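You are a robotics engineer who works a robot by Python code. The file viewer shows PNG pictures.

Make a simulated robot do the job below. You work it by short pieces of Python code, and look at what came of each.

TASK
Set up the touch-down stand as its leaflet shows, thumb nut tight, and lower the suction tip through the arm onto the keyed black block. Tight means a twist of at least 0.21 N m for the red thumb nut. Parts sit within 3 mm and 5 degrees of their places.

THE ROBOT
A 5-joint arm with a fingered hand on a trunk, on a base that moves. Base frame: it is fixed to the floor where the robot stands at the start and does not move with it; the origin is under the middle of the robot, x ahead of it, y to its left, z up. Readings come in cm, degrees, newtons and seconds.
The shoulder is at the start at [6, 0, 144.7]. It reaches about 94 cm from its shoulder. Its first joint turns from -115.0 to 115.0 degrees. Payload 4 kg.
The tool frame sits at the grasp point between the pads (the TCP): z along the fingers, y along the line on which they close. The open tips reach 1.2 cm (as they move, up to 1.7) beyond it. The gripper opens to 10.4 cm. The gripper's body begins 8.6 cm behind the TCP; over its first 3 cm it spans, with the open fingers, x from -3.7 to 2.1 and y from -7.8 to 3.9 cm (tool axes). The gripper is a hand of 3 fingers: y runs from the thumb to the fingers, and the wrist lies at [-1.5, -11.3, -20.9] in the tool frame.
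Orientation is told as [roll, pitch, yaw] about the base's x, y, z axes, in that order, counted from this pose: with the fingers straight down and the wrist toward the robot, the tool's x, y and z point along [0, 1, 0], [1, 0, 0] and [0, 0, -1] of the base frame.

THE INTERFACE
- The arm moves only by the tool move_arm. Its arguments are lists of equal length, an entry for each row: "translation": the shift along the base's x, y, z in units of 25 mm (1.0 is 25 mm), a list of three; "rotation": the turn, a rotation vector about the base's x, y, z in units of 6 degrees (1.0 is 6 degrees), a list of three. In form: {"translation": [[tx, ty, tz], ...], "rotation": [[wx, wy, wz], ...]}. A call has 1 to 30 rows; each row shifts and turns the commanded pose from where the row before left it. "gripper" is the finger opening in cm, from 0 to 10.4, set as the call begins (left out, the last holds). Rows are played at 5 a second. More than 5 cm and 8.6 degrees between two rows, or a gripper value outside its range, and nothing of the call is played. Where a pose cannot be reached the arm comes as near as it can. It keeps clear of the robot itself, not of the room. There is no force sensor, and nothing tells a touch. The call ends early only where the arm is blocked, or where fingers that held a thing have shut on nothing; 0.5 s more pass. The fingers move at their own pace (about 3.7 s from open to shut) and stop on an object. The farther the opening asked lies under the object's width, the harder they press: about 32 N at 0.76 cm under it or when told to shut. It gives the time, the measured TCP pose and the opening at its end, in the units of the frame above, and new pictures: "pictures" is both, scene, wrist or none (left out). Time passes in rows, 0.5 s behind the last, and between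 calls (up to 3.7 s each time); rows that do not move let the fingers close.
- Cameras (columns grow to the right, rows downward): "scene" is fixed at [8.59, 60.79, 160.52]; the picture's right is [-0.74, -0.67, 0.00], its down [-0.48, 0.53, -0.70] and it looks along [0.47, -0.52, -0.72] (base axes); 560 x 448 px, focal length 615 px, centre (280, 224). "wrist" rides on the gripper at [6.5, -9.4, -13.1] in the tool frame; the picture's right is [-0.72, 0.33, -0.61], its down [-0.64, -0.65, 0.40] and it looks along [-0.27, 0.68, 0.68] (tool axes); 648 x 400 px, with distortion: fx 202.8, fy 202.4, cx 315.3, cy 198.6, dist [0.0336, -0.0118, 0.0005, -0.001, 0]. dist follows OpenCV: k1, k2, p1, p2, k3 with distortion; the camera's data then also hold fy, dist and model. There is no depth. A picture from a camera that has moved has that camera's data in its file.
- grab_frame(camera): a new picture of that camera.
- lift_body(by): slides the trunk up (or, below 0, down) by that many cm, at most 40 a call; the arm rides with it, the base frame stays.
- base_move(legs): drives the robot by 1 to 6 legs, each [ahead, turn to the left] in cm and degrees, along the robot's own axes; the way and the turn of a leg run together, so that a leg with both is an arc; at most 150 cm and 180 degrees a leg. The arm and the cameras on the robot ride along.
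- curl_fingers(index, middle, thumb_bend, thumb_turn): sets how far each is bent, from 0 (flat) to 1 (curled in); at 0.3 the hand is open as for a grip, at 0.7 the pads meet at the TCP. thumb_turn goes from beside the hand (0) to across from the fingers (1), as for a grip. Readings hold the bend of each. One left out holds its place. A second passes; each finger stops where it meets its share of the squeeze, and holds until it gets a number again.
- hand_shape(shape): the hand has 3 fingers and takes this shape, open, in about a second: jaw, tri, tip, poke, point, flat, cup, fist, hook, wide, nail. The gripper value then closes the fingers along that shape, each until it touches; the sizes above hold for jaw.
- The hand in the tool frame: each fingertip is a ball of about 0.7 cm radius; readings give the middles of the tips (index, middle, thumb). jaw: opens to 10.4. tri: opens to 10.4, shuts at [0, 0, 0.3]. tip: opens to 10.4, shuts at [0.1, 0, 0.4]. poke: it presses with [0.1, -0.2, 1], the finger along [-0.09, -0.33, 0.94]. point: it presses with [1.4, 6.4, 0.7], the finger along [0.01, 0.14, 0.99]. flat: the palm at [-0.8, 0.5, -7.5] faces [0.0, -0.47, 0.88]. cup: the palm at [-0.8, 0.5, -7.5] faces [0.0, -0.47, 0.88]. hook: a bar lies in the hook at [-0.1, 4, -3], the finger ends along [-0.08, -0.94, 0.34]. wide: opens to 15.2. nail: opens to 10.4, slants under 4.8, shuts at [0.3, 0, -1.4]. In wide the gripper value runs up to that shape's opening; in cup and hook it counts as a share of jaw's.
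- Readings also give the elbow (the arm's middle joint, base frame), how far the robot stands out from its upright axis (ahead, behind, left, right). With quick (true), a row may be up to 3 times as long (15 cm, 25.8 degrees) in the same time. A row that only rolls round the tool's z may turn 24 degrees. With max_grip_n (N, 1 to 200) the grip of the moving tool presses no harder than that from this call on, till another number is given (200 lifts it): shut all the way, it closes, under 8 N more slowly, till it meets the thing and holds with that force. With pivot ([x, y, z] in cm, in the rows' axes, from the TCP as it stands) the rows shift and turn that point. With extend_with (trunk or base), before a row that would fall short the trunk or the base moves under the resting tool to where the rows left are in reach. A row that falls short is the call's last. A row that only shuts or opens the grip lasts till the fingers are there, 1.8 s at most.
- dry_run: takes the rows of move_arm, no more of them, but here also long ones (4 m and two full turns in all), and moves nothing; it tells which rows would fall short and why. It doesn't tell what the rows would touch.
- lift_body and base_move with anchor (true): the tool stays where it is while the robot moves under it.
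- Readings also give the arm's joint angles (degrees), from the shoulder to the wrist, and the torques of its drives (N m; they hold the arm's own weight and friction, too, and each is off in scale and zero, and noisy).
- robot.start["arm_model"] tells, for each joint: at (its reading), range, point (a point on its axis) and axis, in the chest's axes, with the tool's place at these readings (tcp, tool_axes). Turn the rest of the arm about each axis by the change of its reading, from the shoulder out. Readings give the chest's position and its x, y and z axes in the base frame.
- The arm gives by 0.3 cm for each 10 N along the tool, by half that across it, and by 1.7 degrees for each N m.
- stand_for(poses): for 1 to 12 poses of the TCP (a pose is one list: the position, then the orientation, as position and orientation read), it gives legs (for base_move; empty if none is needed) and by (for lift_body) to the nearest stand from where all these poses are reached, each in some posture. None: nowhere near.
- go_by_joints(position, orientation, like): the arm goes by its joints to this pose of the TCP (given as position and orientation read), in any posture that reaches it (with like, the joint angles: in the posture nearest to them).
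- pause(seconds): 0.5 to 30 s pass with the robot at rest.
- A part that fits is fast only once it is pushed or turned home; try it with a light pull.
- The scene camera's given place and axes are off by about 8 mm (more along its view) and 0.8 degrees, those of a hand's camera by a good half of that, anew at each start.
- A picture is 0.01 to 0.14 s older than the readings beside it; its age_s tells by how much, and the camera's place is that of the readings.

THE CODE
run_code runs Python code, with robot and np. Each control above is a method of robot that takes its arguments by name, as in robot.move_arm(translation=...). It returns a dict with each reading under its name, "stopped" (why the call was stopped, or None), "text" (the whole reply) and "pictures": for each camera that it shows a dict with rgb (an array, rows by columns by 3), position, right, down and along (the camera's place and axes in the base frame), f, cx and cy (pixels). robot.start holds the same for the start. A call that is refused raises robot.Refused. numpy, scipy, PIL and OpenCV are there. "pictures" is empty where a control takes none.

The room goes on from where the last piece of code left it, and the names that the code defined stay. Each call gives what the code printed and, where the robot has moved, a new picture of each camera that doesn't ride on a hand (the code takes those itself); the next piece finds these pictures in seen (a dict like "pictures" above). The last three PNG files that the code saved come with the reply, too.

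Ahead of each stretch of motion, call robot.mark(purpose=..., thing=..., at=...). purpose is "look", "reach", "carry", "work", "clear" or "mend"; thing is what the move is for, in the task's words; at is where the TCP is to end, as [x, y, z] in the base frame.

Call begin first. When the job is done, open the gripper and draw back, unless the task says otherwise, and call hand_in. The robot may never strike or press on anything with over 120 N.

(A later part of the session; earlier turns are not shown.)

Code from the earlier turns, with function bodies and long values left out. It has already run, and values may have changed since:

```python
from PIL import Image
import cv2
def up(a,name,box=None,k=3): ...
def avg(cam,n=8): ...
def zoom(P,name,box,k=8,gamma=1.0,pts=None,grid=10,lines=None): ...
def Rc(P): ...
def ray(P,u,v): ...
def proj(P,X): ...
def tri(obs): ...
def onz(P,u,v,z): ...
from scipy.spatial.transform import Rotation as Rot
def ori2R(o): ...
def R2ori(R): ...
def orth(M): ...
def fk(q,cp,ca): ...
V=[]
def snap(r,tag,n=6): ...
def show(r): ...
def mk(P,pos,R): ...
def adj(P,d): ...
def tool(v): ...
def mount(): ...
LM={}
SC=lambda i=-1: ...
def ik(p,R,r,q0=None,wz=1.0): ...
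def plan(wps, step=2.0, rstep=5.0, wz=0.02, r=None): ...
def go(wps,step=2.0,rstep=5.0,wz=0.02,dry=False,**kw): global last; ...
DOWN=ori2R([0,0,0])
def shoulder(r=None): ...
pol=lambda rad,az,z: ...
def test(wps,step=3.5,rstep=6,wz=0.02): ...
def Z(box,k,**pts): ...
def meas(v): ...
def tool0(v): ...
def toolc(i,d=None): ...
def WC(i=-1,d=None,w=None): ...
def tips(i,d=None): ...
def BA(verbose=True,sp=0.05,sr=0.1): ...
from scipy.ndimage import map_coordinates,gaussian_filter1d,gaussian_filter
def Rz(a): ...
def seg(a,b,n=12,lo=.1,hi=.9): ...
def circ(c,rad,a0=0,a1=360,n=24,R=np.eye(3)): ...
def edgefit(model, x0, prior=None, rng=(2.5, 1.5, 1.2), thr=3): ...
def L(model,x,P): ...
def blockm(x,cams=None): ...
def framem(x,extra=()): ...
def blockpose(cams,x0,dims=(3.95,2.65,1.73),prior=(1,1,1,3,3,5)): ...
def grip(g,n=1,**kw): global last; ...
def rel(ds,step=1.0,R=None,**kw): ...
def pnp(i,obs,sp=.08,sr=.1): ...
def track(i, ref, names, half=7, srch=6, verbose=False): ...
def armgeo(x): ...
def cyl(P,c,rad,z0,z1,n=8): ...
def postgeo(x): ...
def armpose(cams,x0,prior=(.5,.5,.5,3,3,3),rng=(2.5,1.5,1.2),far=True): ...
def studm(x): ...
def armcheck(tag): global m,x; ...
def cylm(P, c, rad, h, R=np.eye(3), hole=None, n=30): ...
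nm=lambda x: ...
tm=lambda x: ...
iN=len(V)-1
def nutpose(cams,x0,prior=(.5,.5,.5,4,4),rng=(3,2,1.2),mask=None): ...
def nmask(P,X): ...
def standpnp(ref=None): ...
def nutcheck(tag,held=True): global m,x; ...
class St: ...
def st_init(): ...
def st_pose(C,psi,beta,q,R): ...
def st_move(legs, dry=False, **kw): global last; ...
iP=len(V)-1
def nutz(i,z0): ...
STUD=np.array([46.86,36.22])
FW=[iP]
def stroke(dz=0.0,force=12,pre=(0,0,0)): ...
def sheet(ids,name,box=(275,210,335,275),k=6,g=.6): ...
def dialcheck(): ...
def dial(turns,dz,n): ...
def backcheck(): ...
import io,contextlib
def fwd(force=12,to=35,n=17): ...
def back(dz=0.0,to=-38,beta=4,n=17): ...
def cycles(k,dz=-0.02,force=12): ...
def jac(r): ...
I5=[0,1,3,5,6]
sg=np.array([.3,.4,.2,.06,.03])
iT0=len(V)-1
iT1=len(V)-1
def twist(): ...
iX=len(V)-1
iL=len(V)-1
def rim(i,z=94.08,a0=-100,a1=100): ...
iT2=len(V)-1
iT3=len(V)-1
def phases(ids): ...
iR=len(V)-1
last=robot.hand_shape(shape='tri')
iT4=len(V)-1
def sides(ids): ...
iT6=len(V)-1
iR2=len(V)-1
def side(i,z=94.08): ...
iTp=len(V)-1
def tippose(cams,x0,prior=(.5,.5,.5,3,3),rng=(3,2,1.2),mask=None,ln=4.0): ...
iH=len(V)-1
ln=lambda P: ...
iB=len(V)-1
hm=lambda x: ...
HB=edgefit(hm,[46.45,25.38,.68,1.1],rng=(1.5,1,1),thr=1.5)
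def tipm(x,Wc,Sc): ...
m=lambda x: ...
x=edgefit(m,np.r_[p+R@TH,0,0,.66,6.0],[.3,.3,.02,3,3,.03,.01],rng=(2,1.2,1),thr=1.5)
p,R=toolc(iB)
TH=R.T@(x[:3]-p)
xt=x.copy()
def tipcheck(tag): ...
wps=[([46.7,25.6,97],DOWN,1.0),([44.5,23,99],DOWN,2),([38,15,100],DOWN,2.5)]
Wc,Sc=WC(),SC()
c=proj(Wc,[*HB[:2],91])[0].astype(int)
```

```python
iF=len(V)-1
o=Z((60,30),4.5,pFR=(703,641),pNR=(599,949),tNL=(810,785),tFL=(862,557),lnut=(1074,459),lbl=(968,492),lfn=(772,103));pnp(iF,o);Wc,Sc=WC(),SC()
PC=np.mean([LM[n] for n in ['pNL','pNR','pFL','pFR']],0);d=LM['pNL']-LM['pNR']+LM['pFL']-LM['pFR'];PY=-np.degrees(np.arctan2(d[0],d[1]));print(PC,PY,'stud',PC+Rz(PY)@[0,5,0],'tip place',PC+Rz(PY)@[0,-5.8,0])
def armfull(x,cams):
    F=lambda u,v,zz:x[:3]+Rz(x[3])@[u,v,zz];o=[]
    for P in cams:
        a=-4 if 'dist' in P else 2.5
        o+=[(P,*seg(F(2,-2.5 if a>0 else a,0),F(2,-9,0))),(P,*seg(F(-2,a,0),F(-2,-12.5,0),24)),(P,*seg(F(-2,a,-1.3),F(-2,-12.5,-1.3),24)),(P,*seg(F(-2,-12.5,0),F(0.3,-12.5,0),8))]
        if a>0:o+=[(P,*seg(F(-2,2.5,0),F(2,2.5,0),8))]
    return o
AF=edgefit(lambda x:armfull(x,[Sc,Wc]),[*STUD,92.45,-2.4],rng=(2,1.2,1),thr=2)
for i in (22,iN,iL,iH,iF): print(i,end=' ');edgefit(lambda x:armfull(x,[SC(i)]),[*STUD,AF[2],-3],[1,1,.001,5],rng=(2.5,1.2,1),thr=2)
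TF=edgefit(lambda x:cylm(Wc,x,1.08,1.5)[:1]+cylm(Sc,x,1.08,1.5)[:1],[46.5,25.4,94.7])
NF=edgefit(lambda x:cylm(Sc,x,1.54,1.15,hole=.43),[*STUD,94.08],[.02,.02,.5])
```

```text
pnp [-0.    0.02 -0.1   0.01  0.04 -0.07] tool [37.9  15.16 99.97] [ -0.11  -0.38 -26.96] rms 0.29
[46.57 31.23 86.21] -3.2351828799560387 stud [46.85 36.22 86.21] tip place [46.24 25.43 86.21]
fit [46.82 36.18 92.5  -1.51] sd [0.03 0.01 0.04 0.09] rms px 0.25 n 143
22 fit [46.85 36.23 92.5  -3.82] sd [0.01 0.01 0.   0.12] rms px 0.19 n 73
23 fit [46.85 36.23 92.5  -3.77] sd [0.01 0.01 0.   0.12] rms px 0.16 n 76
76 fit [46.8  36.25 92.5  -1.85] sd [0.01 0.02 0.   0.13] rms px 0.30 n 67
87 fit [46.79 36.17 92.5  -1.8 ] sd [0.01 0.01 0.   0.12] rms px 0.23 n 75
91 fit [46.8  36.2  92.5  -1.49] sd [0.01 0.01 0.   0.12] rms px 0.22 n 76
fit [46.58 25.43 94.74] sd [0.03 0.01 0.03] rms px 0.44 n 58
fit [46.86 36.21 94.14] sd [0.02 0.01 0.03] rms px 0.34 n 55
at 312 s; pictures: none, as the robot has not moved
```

```python
robot.mark(purpose='mend',thing='arm',at=[46.3,25.5,92.3])
go([([44.3,22.8,98.3],DOWN,2.5),([46.35,25.3,96],DOWN,1.4),([46.45,25.5,94],DOWN,.8),([46.45,25.5,92.35],DOWN,.45)],gripper=5.6);snap(last,'at arm end')
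RB=['pNL','pFL','cNL','lfn','pNR','cNR','tNL','tNR']
pnp(-1,track(-1,7,['pNL','pFL','cNL','lfn'],srch=4)|track(-1,8,['pNR','cNR','tNR','l4n'],srch=4));print(tips(-1))
def armyaw(y0):
    Wc,Sc=WC(),SC()
    def m(x):
        F=lambda u,v,zz:np.r_[x[:2],92.5]+Rz(x[2])@[u,v,zz];o=[]
        for P in (Wc,Sc):o+=[(P,*seg(F(2,-2.8,0),F(2,-8,0))),(P,*seg(F(-2,2.5,0),F(-2,-7.5,0),24)),(P,*seg(F(-2,2.5,-1.3),F(-2,-7.5,-1.3),24))]
        return o+[(Sc,*seg(F(-2,2.5,0),F(2,2.5,0),8))]
    x=edgefit(m,[*STUD,y0],rng=(3,1.5,1),thr=2);print('bushing at',x[:2]+(Rz(x[2])@[0,-10.8,0])[:2])
    zoom(Wc,'a.png',(120,120,370,320),4.5,0.6,lines=L(m,x,Wc));zoom(Sc,'b.png',(145,255,285,385),7,0.6,lines=L(m,x,Sc));return x
x=armyaw(-1.5)
```

```text
{'stopped': None, 'time': 315.7, 'position': [46.52, 25.23, 92.28], 'orientation': [-0.1, 0.2, -10.7], 'grip_width': 5.46, 'fingertips': [[0.94, 3.51, 0.42], [-0.83, 3.53, 0.38], [0.01, -3.46, 0.32]], 'joint angles': [-79.9, 76.6, 0.0, 106.7, 0.0, -40.1, 0.0], 'joint torques': [-0.03, -17.49, 0.63, -1.17, 0.17, -0.89, 0.01], 'robot x, y, heading': [0.05, 38.45, -90.5], 'chest position': [0.43, 38.56, 144.74]}
pnp [-0.04  0.02  0.04  0.09  0.03 -0.09] tool [46.55 25.35 92.34] [  0.03   0.24 -10.76] rms 0.16
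[[50.17 25.62 91.91]
 [49.86 23.88 91.94]
 [43.15 26.01 92.04]]
fit [46.79 36.18 -1.32] sd [0.01 0.01 0.07] rms px 0.30 n 123
bushing at [46.54 25.38]
at 316 s; pictures: scene, a.png, b.png
```

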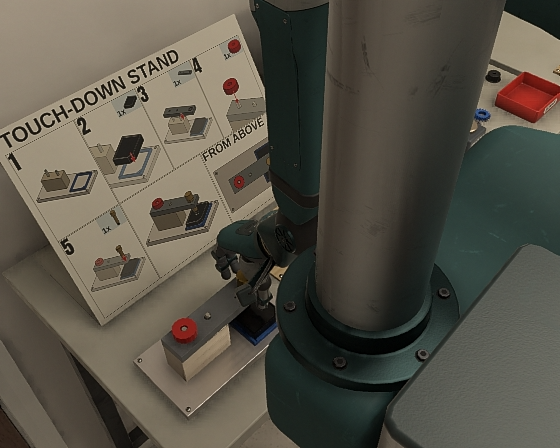

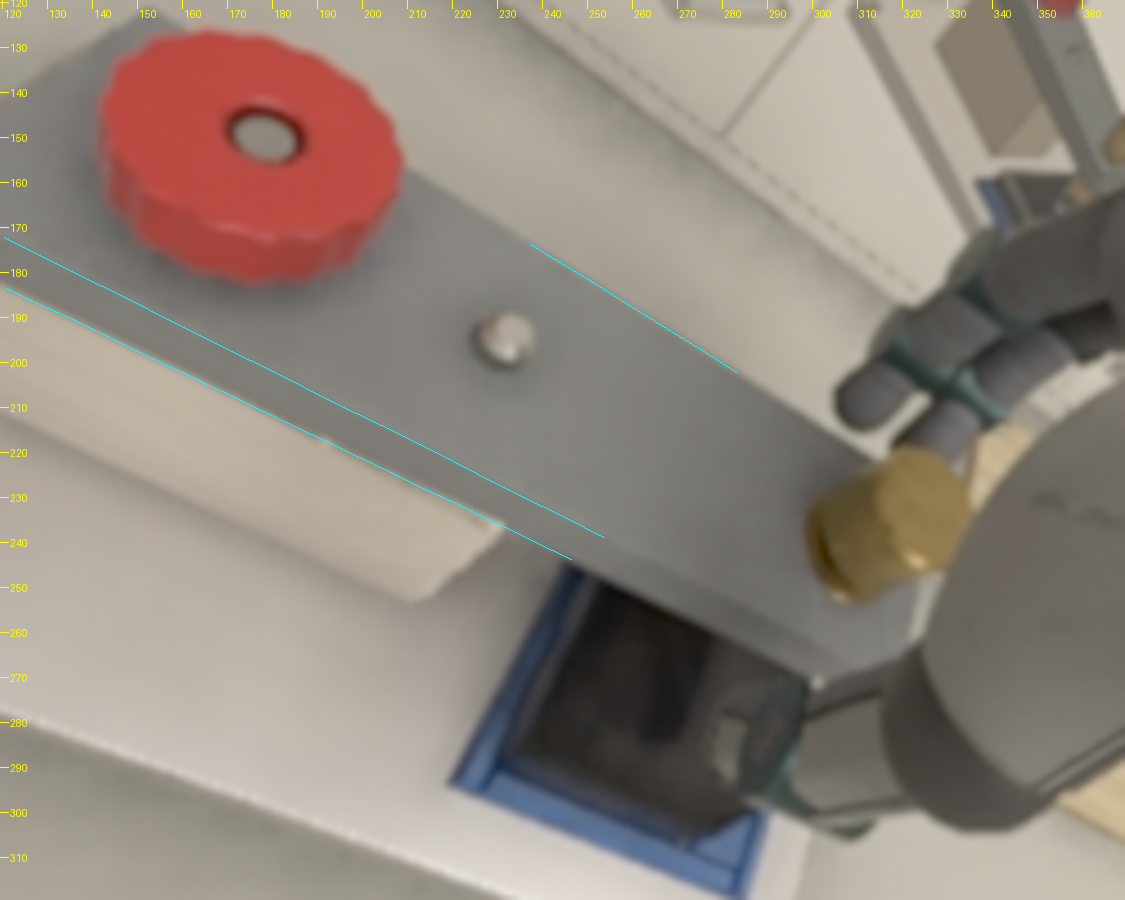

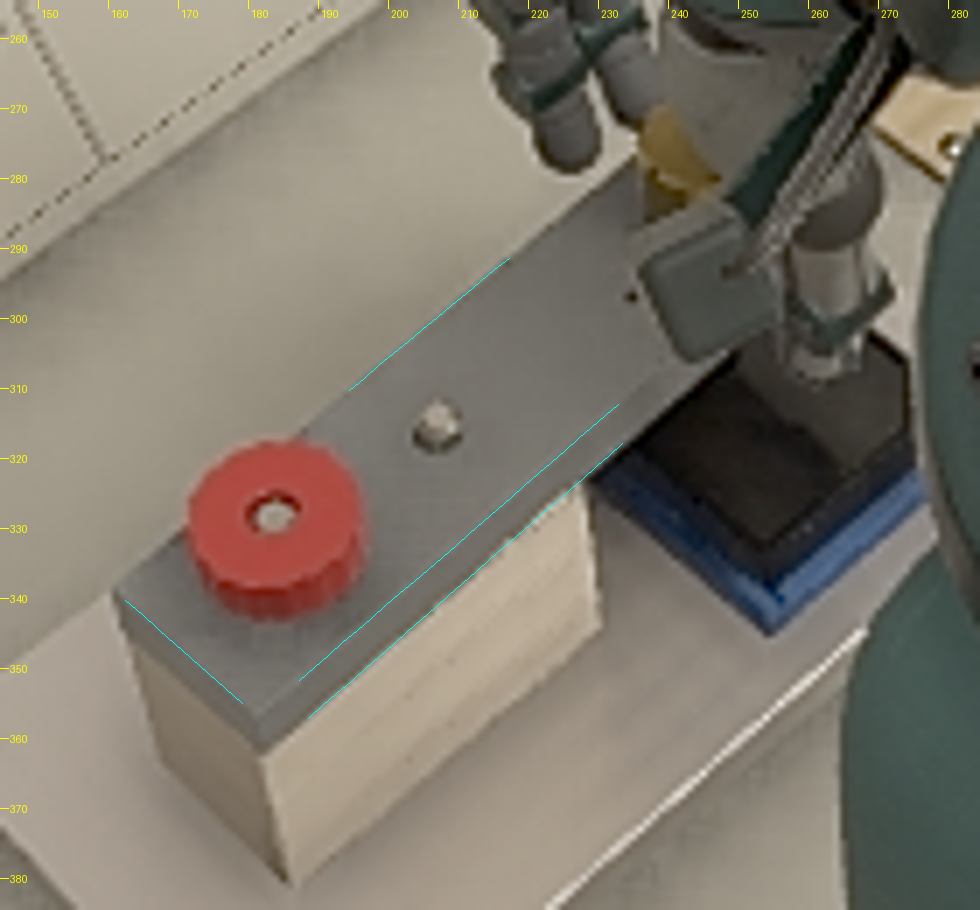

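```python
iE=len(V)-1
T,Wv,_,_=plan([(np.array(last['position'])+[0,0.6,-0.05],None)],1.0)
last=robot.move_arm(translation=T+[[0,0,0]]*6+[[-0.1/2.5,0,0]]*3,rotation=Wv+[[0,0,0]]*9,gripper=3.0,max_grip_n=12);show(last)
snap(last,'arm nudged');pnp(-1,track(-1,iE,['pNL','cNL','lfn','pNR','cNR','tNR','l4n'],srch=4));x=armyaw(-2.3)
```

```text
{'stopped': None, 'time': 317.9, 'position': [46.36, 25.93, 92.26], 'orientation': [0.0, 0.1, -9.9], 'grip_width': 3.85, 'fingertips': [[0.91, 2.48, 0.39], [-0.89, 2.85, 0.37], [-0.02, -2.43, 0.18]], 'joint angles': [-80.6, 76.8, 0.0, 107.0, 0.0, -40.7, -0.1], 'joint torques': [0.07, -16.75, 0.51, 0.73, 0.16, -0.03, 0.01], 'robot x, y, heading': [0.05, 38.45, -90.4], 'chest position': [0.35, 38.52, 144.66]}
pnp [ 0.07  0.02 -0.01  0.03  0.01 -0.05] tool [46.47 25.99 92.16] [-0.02  0.14 -9.97] rms 0.04
fit [46.79 36.45 -1.36] sd [0.01 0.04 0.07] rms px 0.29 n 119
bushing at [46.54 25.65]
at 318 s; pictures: scene, a.png, b.png
```

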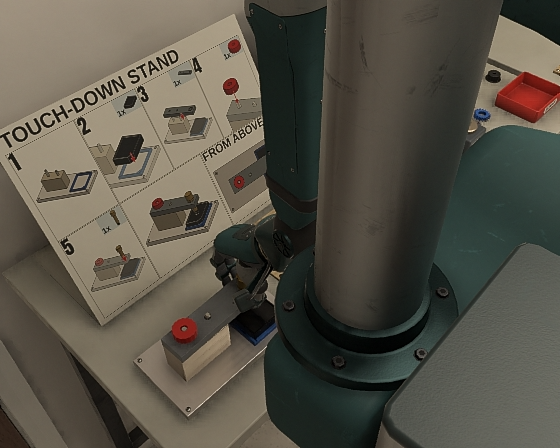

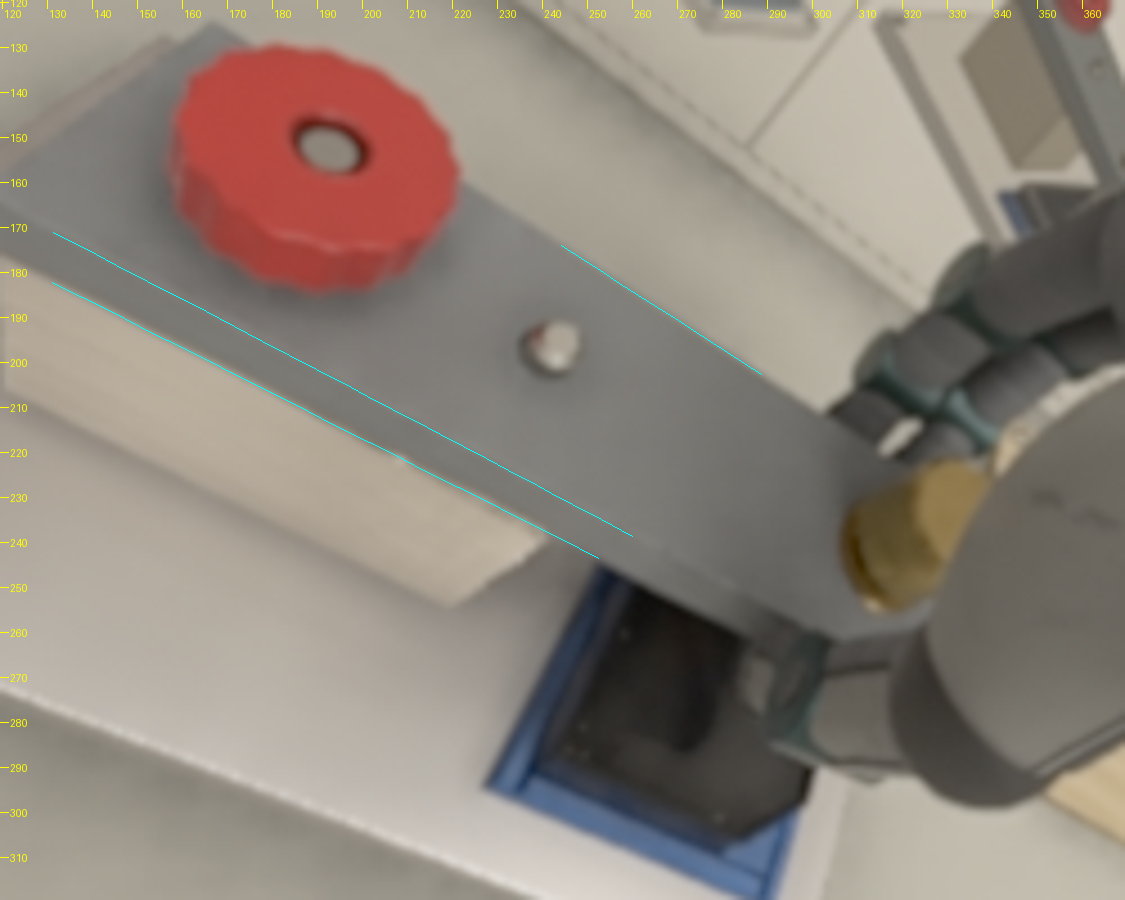

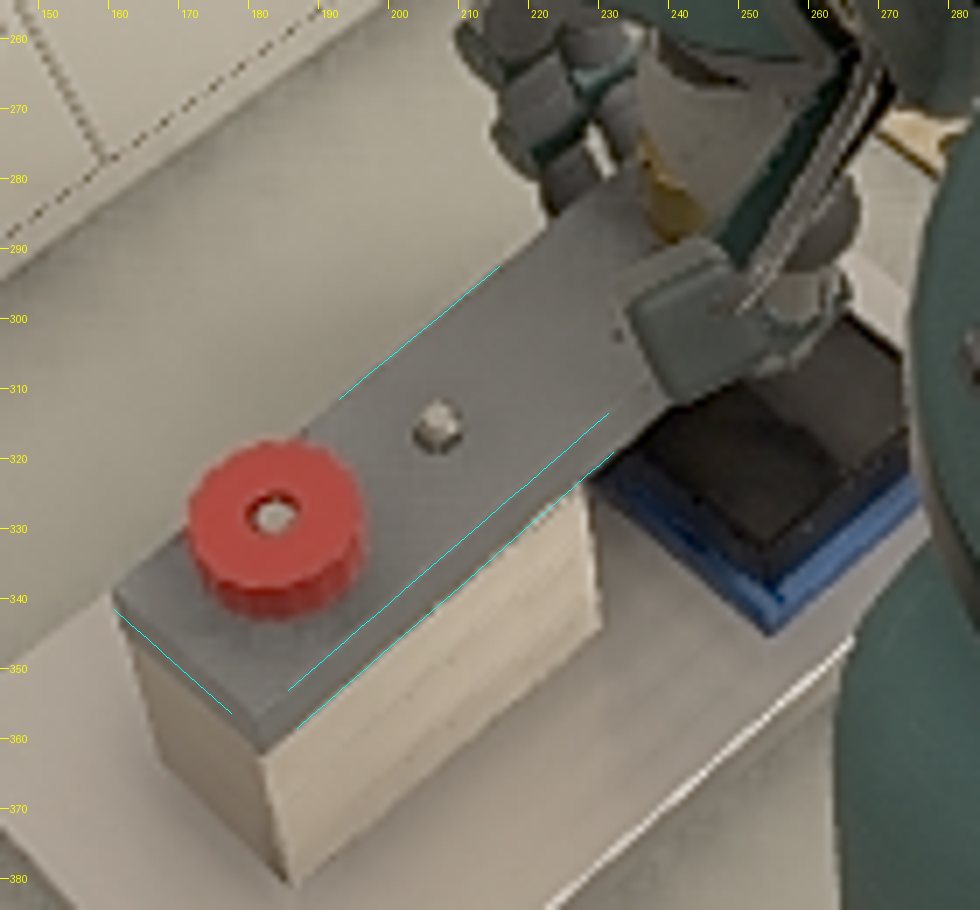

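```python
def wyaw(i,y0=-2.6):
    P=WC(i)
    def m(x):
        F=lambda u,v,zz:np.r_[x[:2],92.5]+Rz(x[2])@[u,v,zz]
        return [(P,*circ(F(0,-10.8,0.02),1.1))]
    with contextlib.redirect_stdout(io.StringIO()):
        pnp(i,track(i,iP,['pNL','pFL','cNL','pNR'],srch=4));P=WC(i)
    im=P['rgb'];u=np.round(proj(P,[46.3,25.4,92.52])[0]).astype(int);s=im[u[1]-20:u[1]+21,u[0]-16:u[0]+17];w=((s[...,0]-s[...,2])/(s[...,0]+s[...,2])>.17)&(s[...,0]<150)|(s.sum(2)<120)
    g=gaussian_filter(s.mean(2),2);j=np.unravel_index(np.argmin(g[12:-12,8:-8]),g[12:-12,8:-8].shape)
    return P,u
ims=[]
ids=[iP,FW[2],FW[4],FW[10],FW[-4],FW[-2],FW[-1],iT1,iX,iL,iR2,iB]
for i in ids:
    P=WC(i) if i==iB else wyaw(i)[0]
    xs=np.arange(49,43.5,-.025);ys=np.arange(28,22.5,-.025);X=np.stack([xs[:,None]+0*ys,ys+0*xs[:,None],92.52+0*xs[:,None]*ys],-1);uv=proj(P,X.reshape(-1,3)).reshape(len(xs),len(ys),2).astype(np.float32)
    im=np.clip(255*(np.clip(cv2.remap(P['rgb'].astype(np.float32),uv[...,0],uv[...,1],cv2.INTER_CUBIC),0,255)/255)**.7,0,255).astype(np.uint8).copy()
    cv2.circle(im,(int((28-25.43)*40),int((49-46.24)*40)),44,(0,255,255),1);cv2.putText(im,str(i),(3,15),0,.5,(255,255,0));ims.append(im)
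Image.fromarray(cv2.resize(np.vstack([np.hstack(ims[k:k+4]) for k in (0,4,8)]),None,fx=1.5,fy=1.5)).save('a.png')
```

```text
at 318 s; pictures: a.png
```

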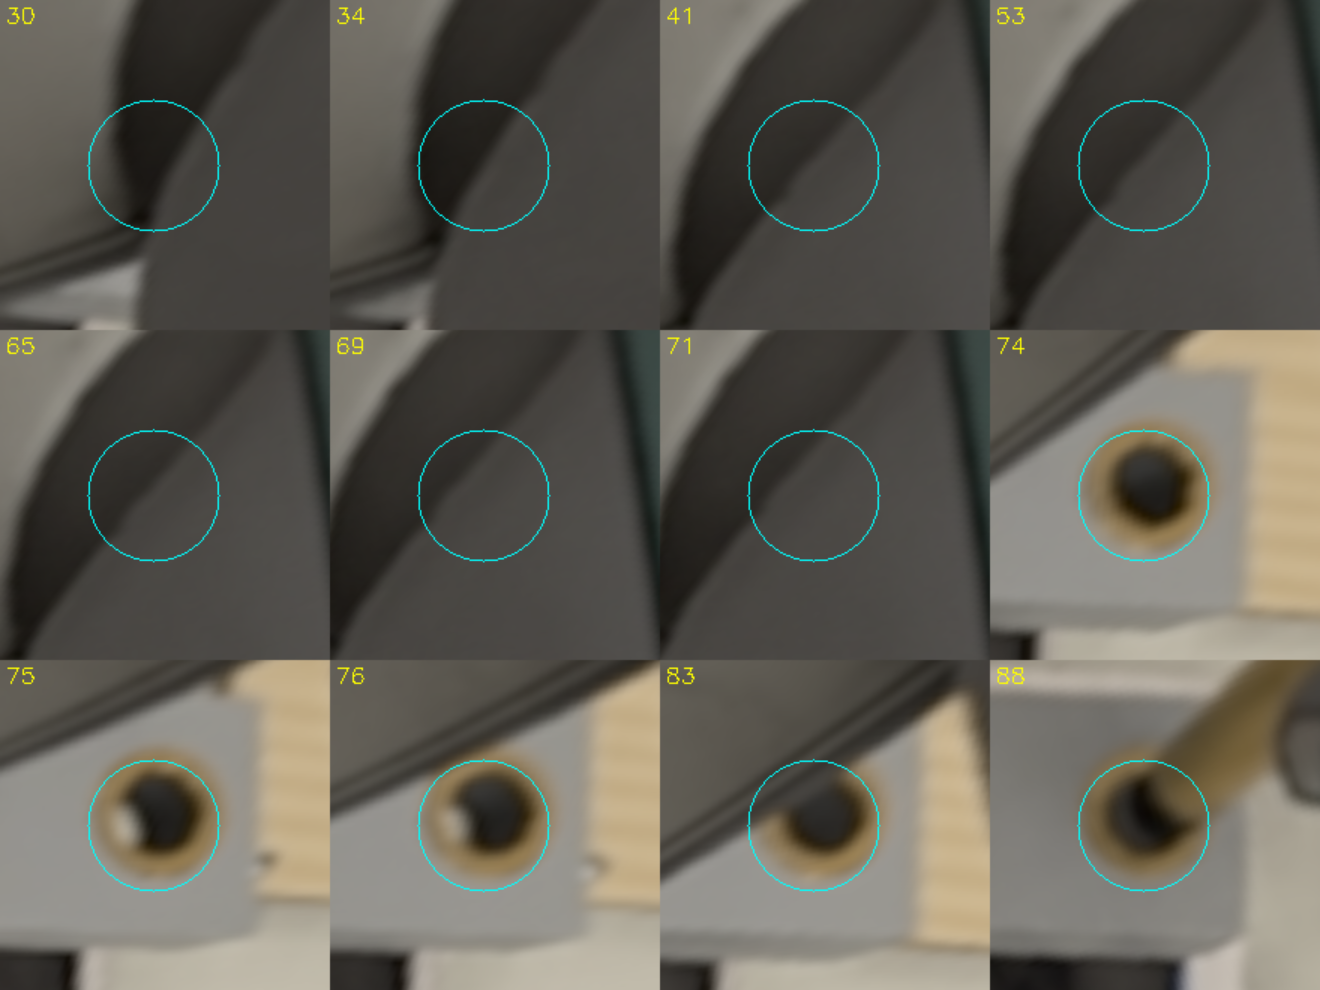

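```python
def syaw(i,y0,l=-5.0):
    P=SC(i)
    def m(x):
        F=lambda u,v,zz:np.r_[x[0],36.2,92.5]+Rz(x[1])@[u,v,zz]
        return [(P,*seg(F(-2,2.5,-1.3),F(-2,l,-1.3),40,.02,1))]
    with contextlib.redirect_stdout(io.StringIO()): x=edgefit(m,[46.83,y0],rng=(2.5,1.5,1),thr=3)
    return x
print([(i,round(syaw(i,-2.7)[1],1)) for i in FW])
for i in [22,23,iT0,iT1,iX,iL,iT2,iT3,iR,iT4,iT6,iR2,iTp,iH,iB,iB+1,iB+2,iF]:
    x=syaw(i,-2.7,-11.5);print(i,V[i]['tag'],x,'bushing x %.3f'%(x[0]+10.8*np.sin(np.radians(x[1]))))
```

```text
[(30, np.float64(-3.5)), (32, np.float64(-3.5)), (34, np.float64(-3.5)), (39, np.float64(-3.5)), (41, np.float64(-3.5)), (43, np.float64(-3.4)), (45, np.float64(-3.5)), (47, np.float64(-3.5)), (49, np.float64(-3.5)), (51, np.float64(-3.5)), (53, np.float64(-2.9)), (55, np.float64(-2.9)), (57, np.float64(-2.9)), (59, np.float64(-2.9)), (61, np.float64(-2.9)), (63, np.float64(-2.9)), (65, np.float64(-2.8)), (67, np.float64(-1.2)), (69, np.float64(-1.6)), (71, np.float64(-1.7))]
22 arm released [46.83 -3.84] bushing x 46.108
23 over nut [46.83 -3.87] bushing x 46.105
73 pre-tighten [46.79 -1.95] bushing x 46.428
74 tightened [46.79 -1.93] bushing x 46.422
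75 tightened [46.78 -1.87] bushing x 46.433
76 lifted off [46.79 -1.88] bushing x 46.434
77 pre-tighten 2 [46.79 -1.98] bushing x 46.418
78 tightened [46.78 -1.92] bushing x 46.418
79 released [46.77 -1.77] bushing x 46.440
80 tri at nut [46.79 -1.97] bushing x 46.414
82 tightened [46.78 -2.03] bushing x 46.396
83 released 2 [46.77 -2.07] bushing x 46.378
84 over tip [46.79 -1.98] bushing x 46.412
87 tip lifted [46.79 -1.98] bushing x 46.413
88 tip over bushing [46.78 -1.97] bushing x 46.410
89 tip entering [46.78 -1.98] bushing x 46.411
90 tip down [46.78 -1.48] bushing x 46.500
91 final [46.79 -1.49] bushing x 46.506
at 318 s; pictures: none, as the robot has not moved
```

```python
def nudge(dx,dz=0):
    global last,x
    last=robot.move_arm(translation=[[dx/5,0,dz/5]]*2,rotation=[[0,0,0]]*2);print(last['position'],last['grip_width'],last['joint torques'],last['stopped'])
    snap(last,'arm nudged');pnp(-1,track(-1,iE,['pNL','cNL','lfn','pNR','cNR','tNR','l4n'],srch=4));x=armyaw(x[2]-.3);return x[0]+10.8*np.sin(np.radians(x[2]))
b=nudge(-0.17,0.03)
if b>46.38: b=nudge(-0.17)
```

```text
[46.27, 25.97, 92.3] 3.61 [-0.18, -15.6, 0.73, 1.55, 0.2, 0.49, 0.0] None
pnp [ 0.04  0.02 -0.1   0.04  0.02 -0.13] tool [46.32 25.99 92.19] [-0.07 -0.01 -9.96] rms 0.06
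Traceback (most recent call last):
  File "code81", line 6, in <module>
    b=nudge(-0.17,0.03)
  File "code81", line 5, in nudge
    snap(last,'arm nudged');pnp(-1,track(-1,iE,['pNL','cNL','lfn','pNR','cNR','tNR','l4n'],srch=4));x=armyaw(x[2]-.3);return x[0]+10.8*np.sin(np.radians(x[2]))
                                                                                                             ~^^^
IndexError: index 2 is out of bounds for axis 0 with size 2
at 319 s; pictures: scene
```

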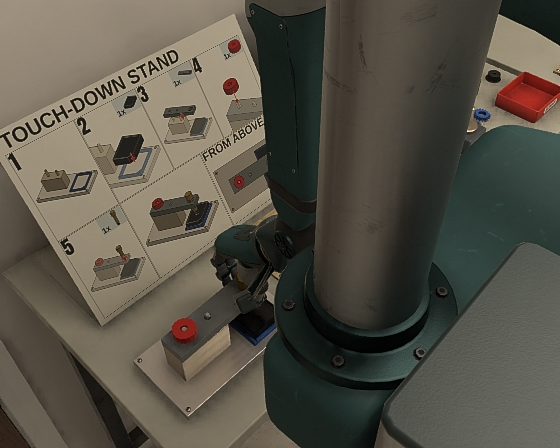

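```python
x=armyaw(-1.8);print([syaw(i,-2,-7) for i in (iF,iE,-2,-1)])
fr0=np.array(V[iE]['r']['joint torques'])[I5]
def force(): print('force',np.linalg.lstsq(jac(last)[:,[0,1,2,5]]/sg[:,None],(np.array(last['joint torques'])[I5]-fr0)/sg,rcond=None)[0])
force()
```

```text
fit [46.79 36.19 -1.44] sd [0.01 0.01 0.08] rms px 0.30 n 123
bushing at [46.52 25.39]
[array([46.79, -1.48]), array([46.78, -1.53]), array([46.78, -1.63]), array([46.78, -1.61])]
force [-5.    1.18 -1.17 -0.06]
at 319 s; pictures: a.png, b.png
```

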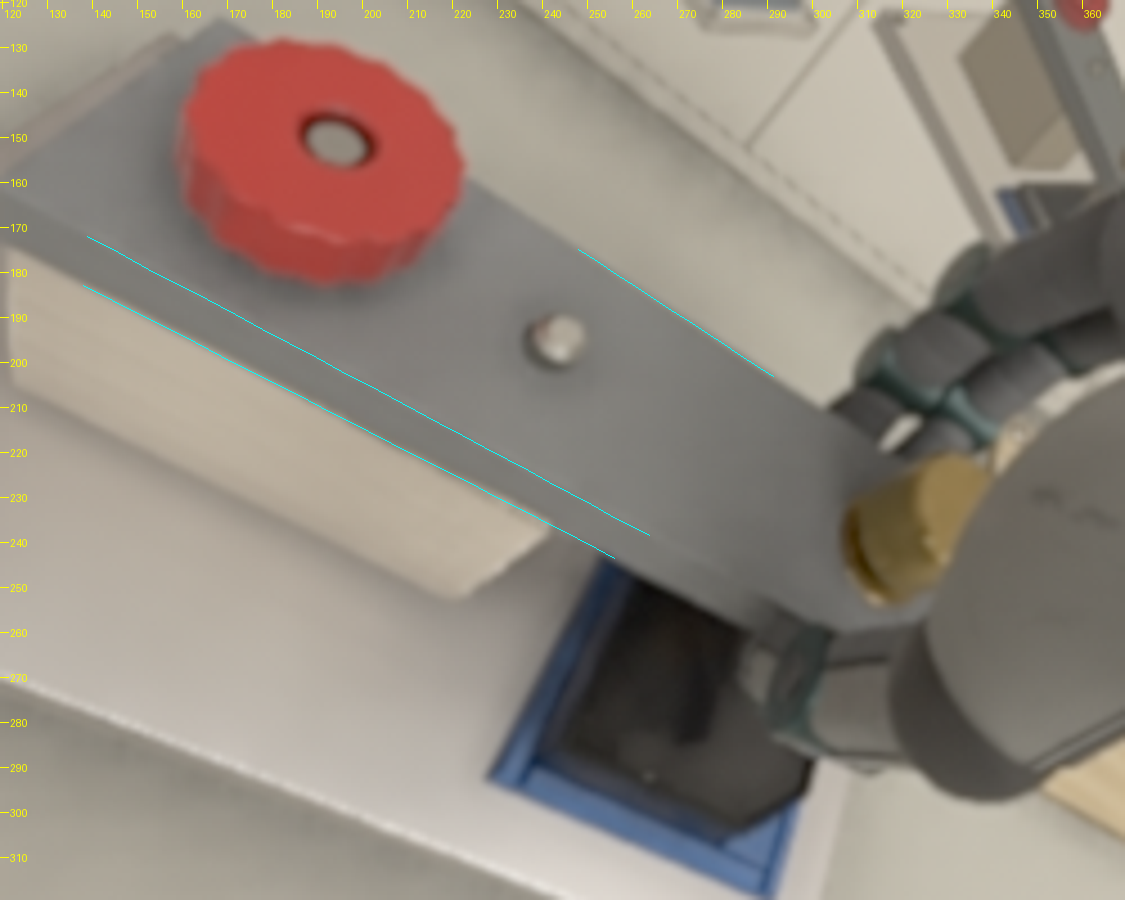

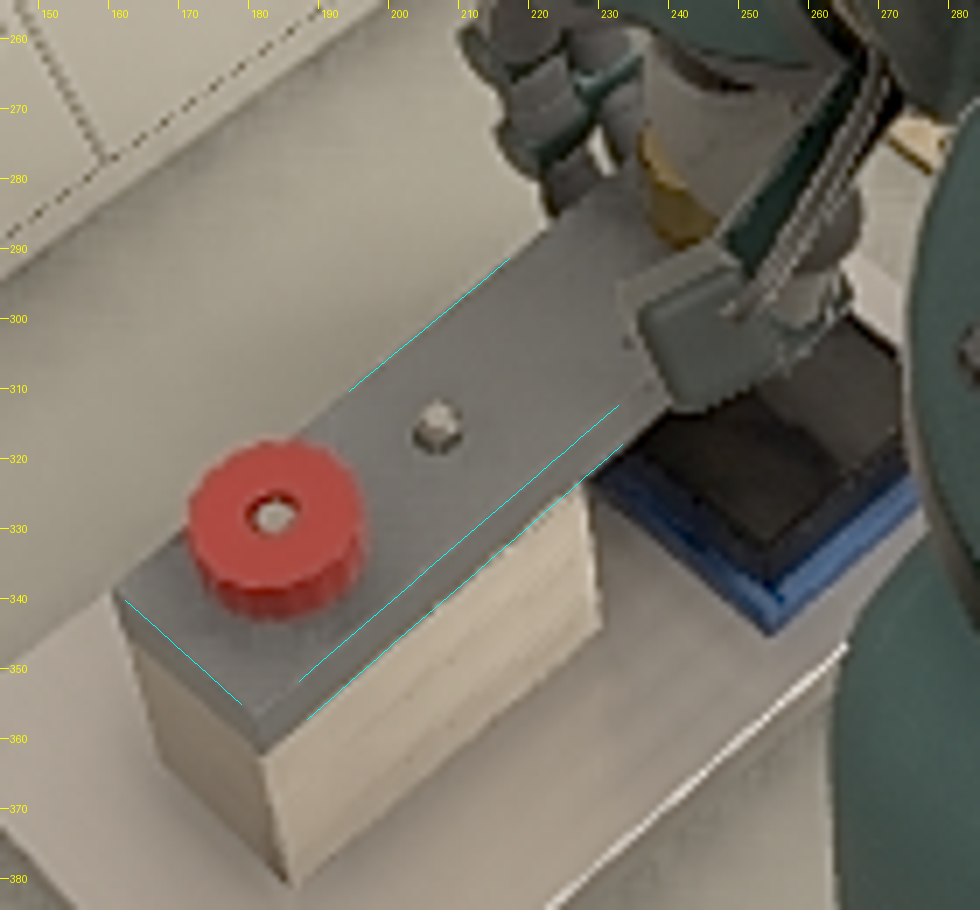

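```python
def nudge(dx,dz=0):
    global last,x
    last=robot.move_arm(translation=[[dx/7.5,0,dz/7.5]]*3,rotation=[[0,0,0]]*3,max_grip_n=18);print(last['position'],last['grip_width'],last['joint torques'],last['stopped']);force()
    snap(last,'arm nudged');pnp(-1,track(-1,iE,['pNL','cNL','lfn','pNR','cNR','tNR','l4n'],srch=4));x=armyaw(x[2]-.3);print(syaw(-1,x[2],-7));return x[0]+10.8*np.sin(np.radians(x[2]))
b=nudge(-0.25,0.04)
if b>46.36 and last['joint torques'][3]<4.2: b=nudge(-min(0.25,b-46.27),0.02)
```

```text
[46.26, 26.01, 92.3] 3.6 [0.6, -14.61, 0.79, 2.73, 0.18, 0.86, -0.05] None
force [-7.4  -0.09 -0.57 -0.1 ]
pnp [ 0.03  0.02 -0.11  0.06 -0.04 -0.15] tool [46.32 26.02 92.19] [-0.07 -0.07 -9.9 ] rms 0.06
fit [46.79 36.19 -1.46] sd [0.01 0.01 0.08] rms px 0.30 n 123
bushing at [46.51 25.4 ]
[46.78 -1.65]
[46.19, 25.91, 92.21] 3.68 [0.65, -13.71, 0.76, 3.36, 0.17, 1.18, -0.07] None
force [-8.3  -0.06 -1.66 -0.11]
pnp [ 0.    0.03  0.    0.04  0.   -0.15] tool [46.24 26.03 92.22] [-0.1  -0.13 -9.89] rms 0.04
fit [46.79 36.41 -1.55] sd [0.01 0.04 0.08] rms px 0.31 n 119
bushing at [46.5  25.61]
[46.78 -1.72]
at 320 s; pictures: scene, a.png, b.png
```

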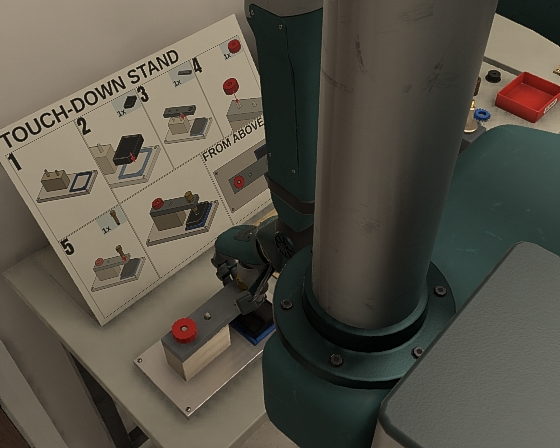

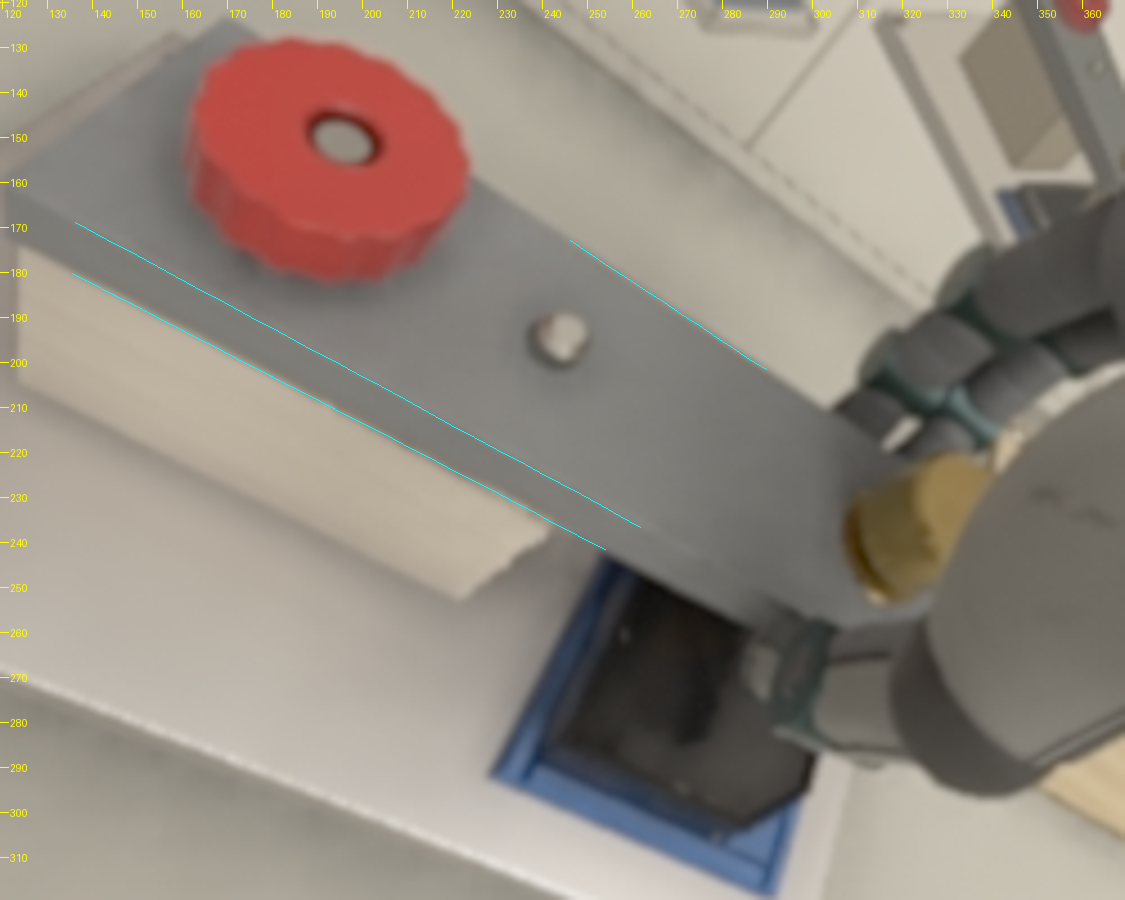

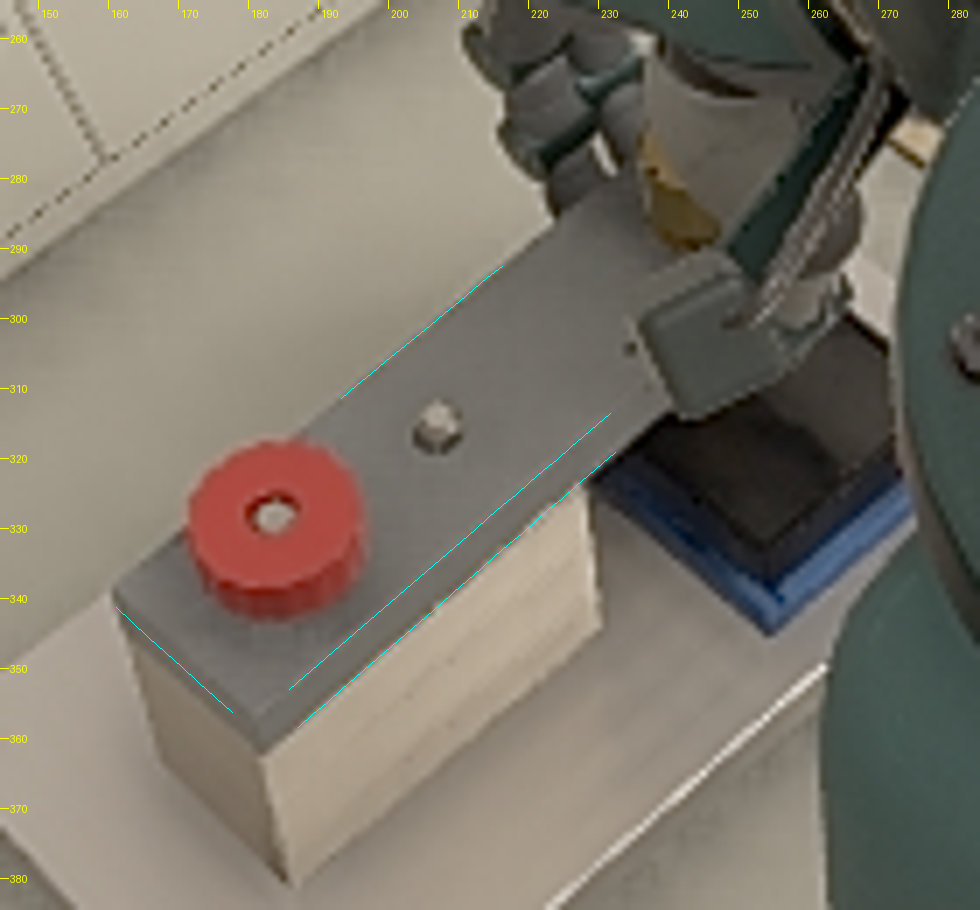

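```python
b=nudge(-0.45,0.06)
```

```text
[45.98, 25.98, 92.27] 3.63 [0.94, -12.17, 0.87, 5.19, 0.13, 2.19, -0.13] None
force [-11.59  -0.16  -3.56  -0.13]
pnp [ 0.01  0.03  0.03  0.08  0.04 -0.02] tool [46.   25.99 92.27] [-0.15 -0.25 -9.9 ] rms 0.05
fit [46.78 36.19 -1.7 ] sd [0.01 0.01 0.08] rms px 0.28 n 125
bushing at [46.46 25.4 ]
[46.78 -1.89]
at 321 s; pictures: scene, a.png, b.png
```

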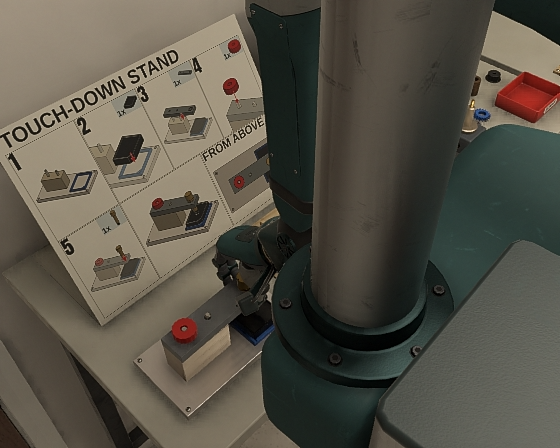

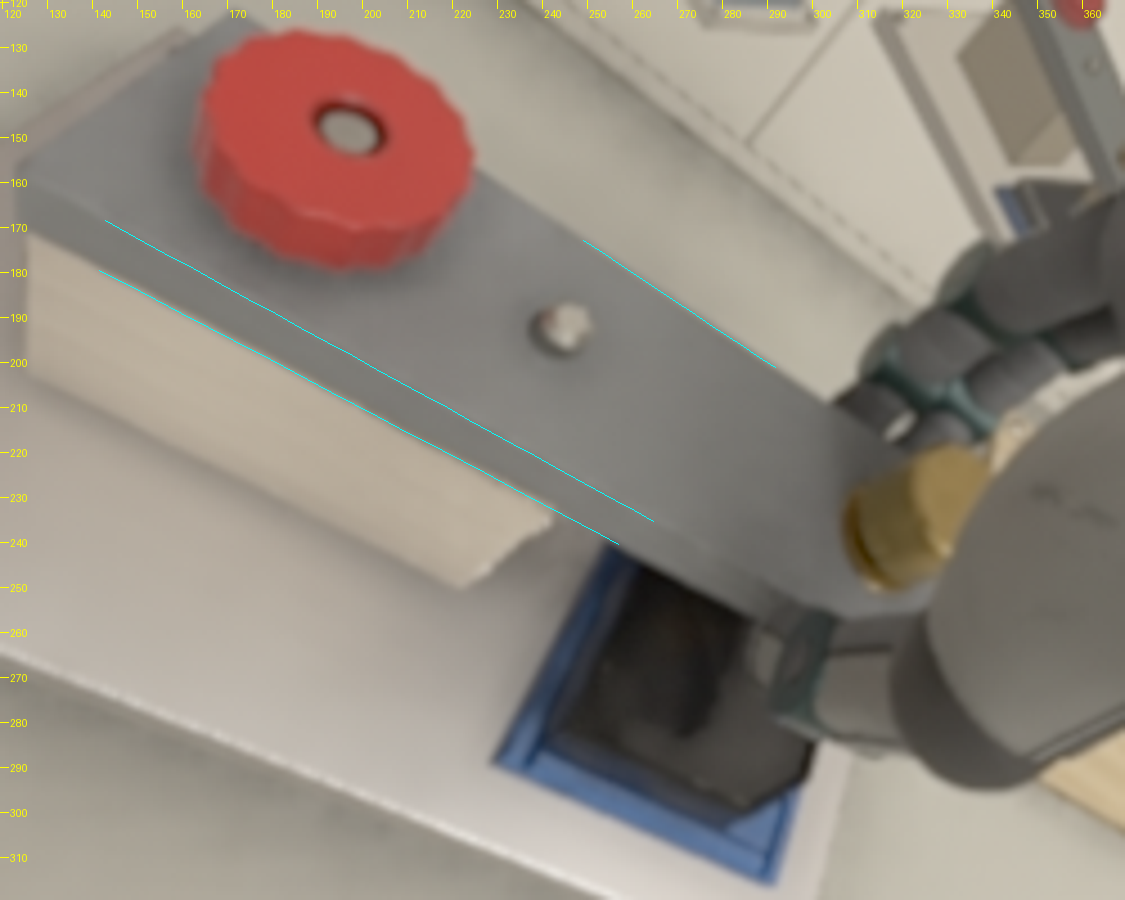

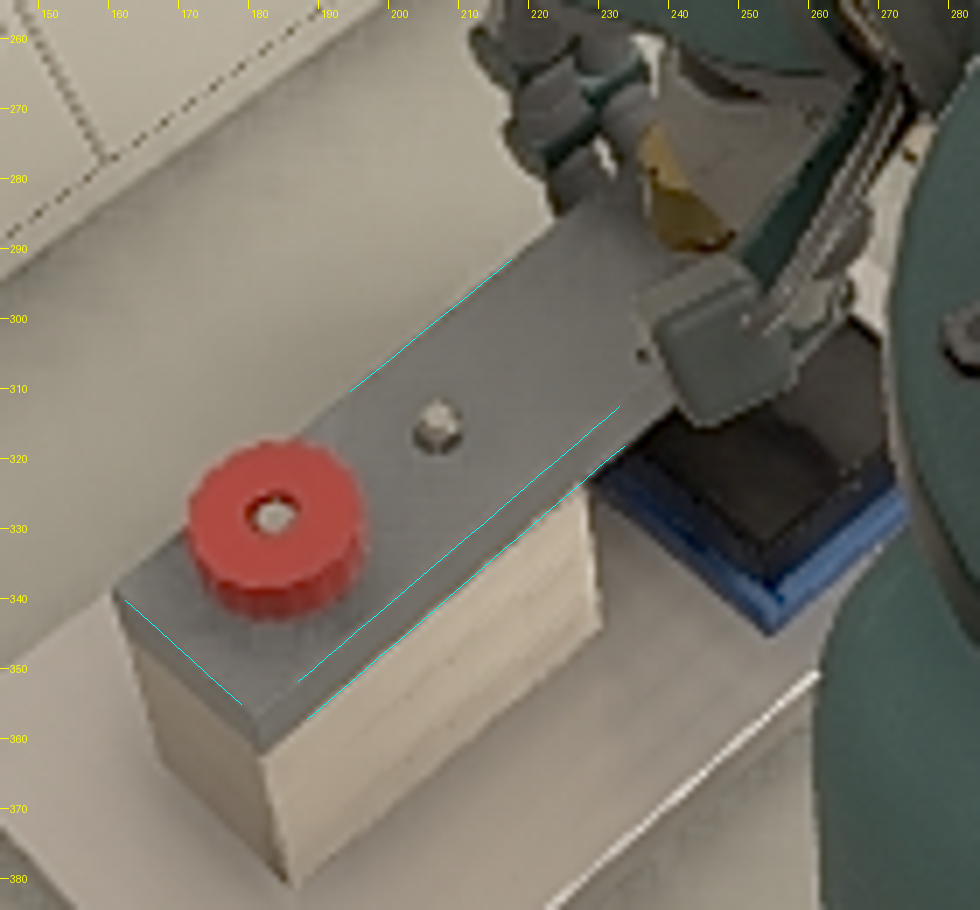

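```python
def hold(s):
    global last,x
    last=robot.pause(seconds=s);force();snap(last,'arm held');pnp(-1,track(-1,iE,['pNL','cNL','lfn','pNR','cNR','tNR','l4n'],srch=4));x=armyaw(x[2]-.2);print(syaw(-1,x[2],-7));return x[0]+10.8*np.sin(np.radians(x[2]))
b=hold(2.0)
```

```text
force [-10.75  -0.07  -2.84  -0.15]
pnp [-0.02  0.05  0.01  0.04  0.02 -0.03] tool [45.87 25.97 92.3 ] [-0.19 -0.25 -9.88] rms 0.04
fit [46.79 36.41 -1.77] sd [0.01 0.04 0.08] rms px 0.32 n 119
bushing at [46.45 25.62]
[46.78 -1.99]
at 323 s; pictures: scene, a.png, b.png
```

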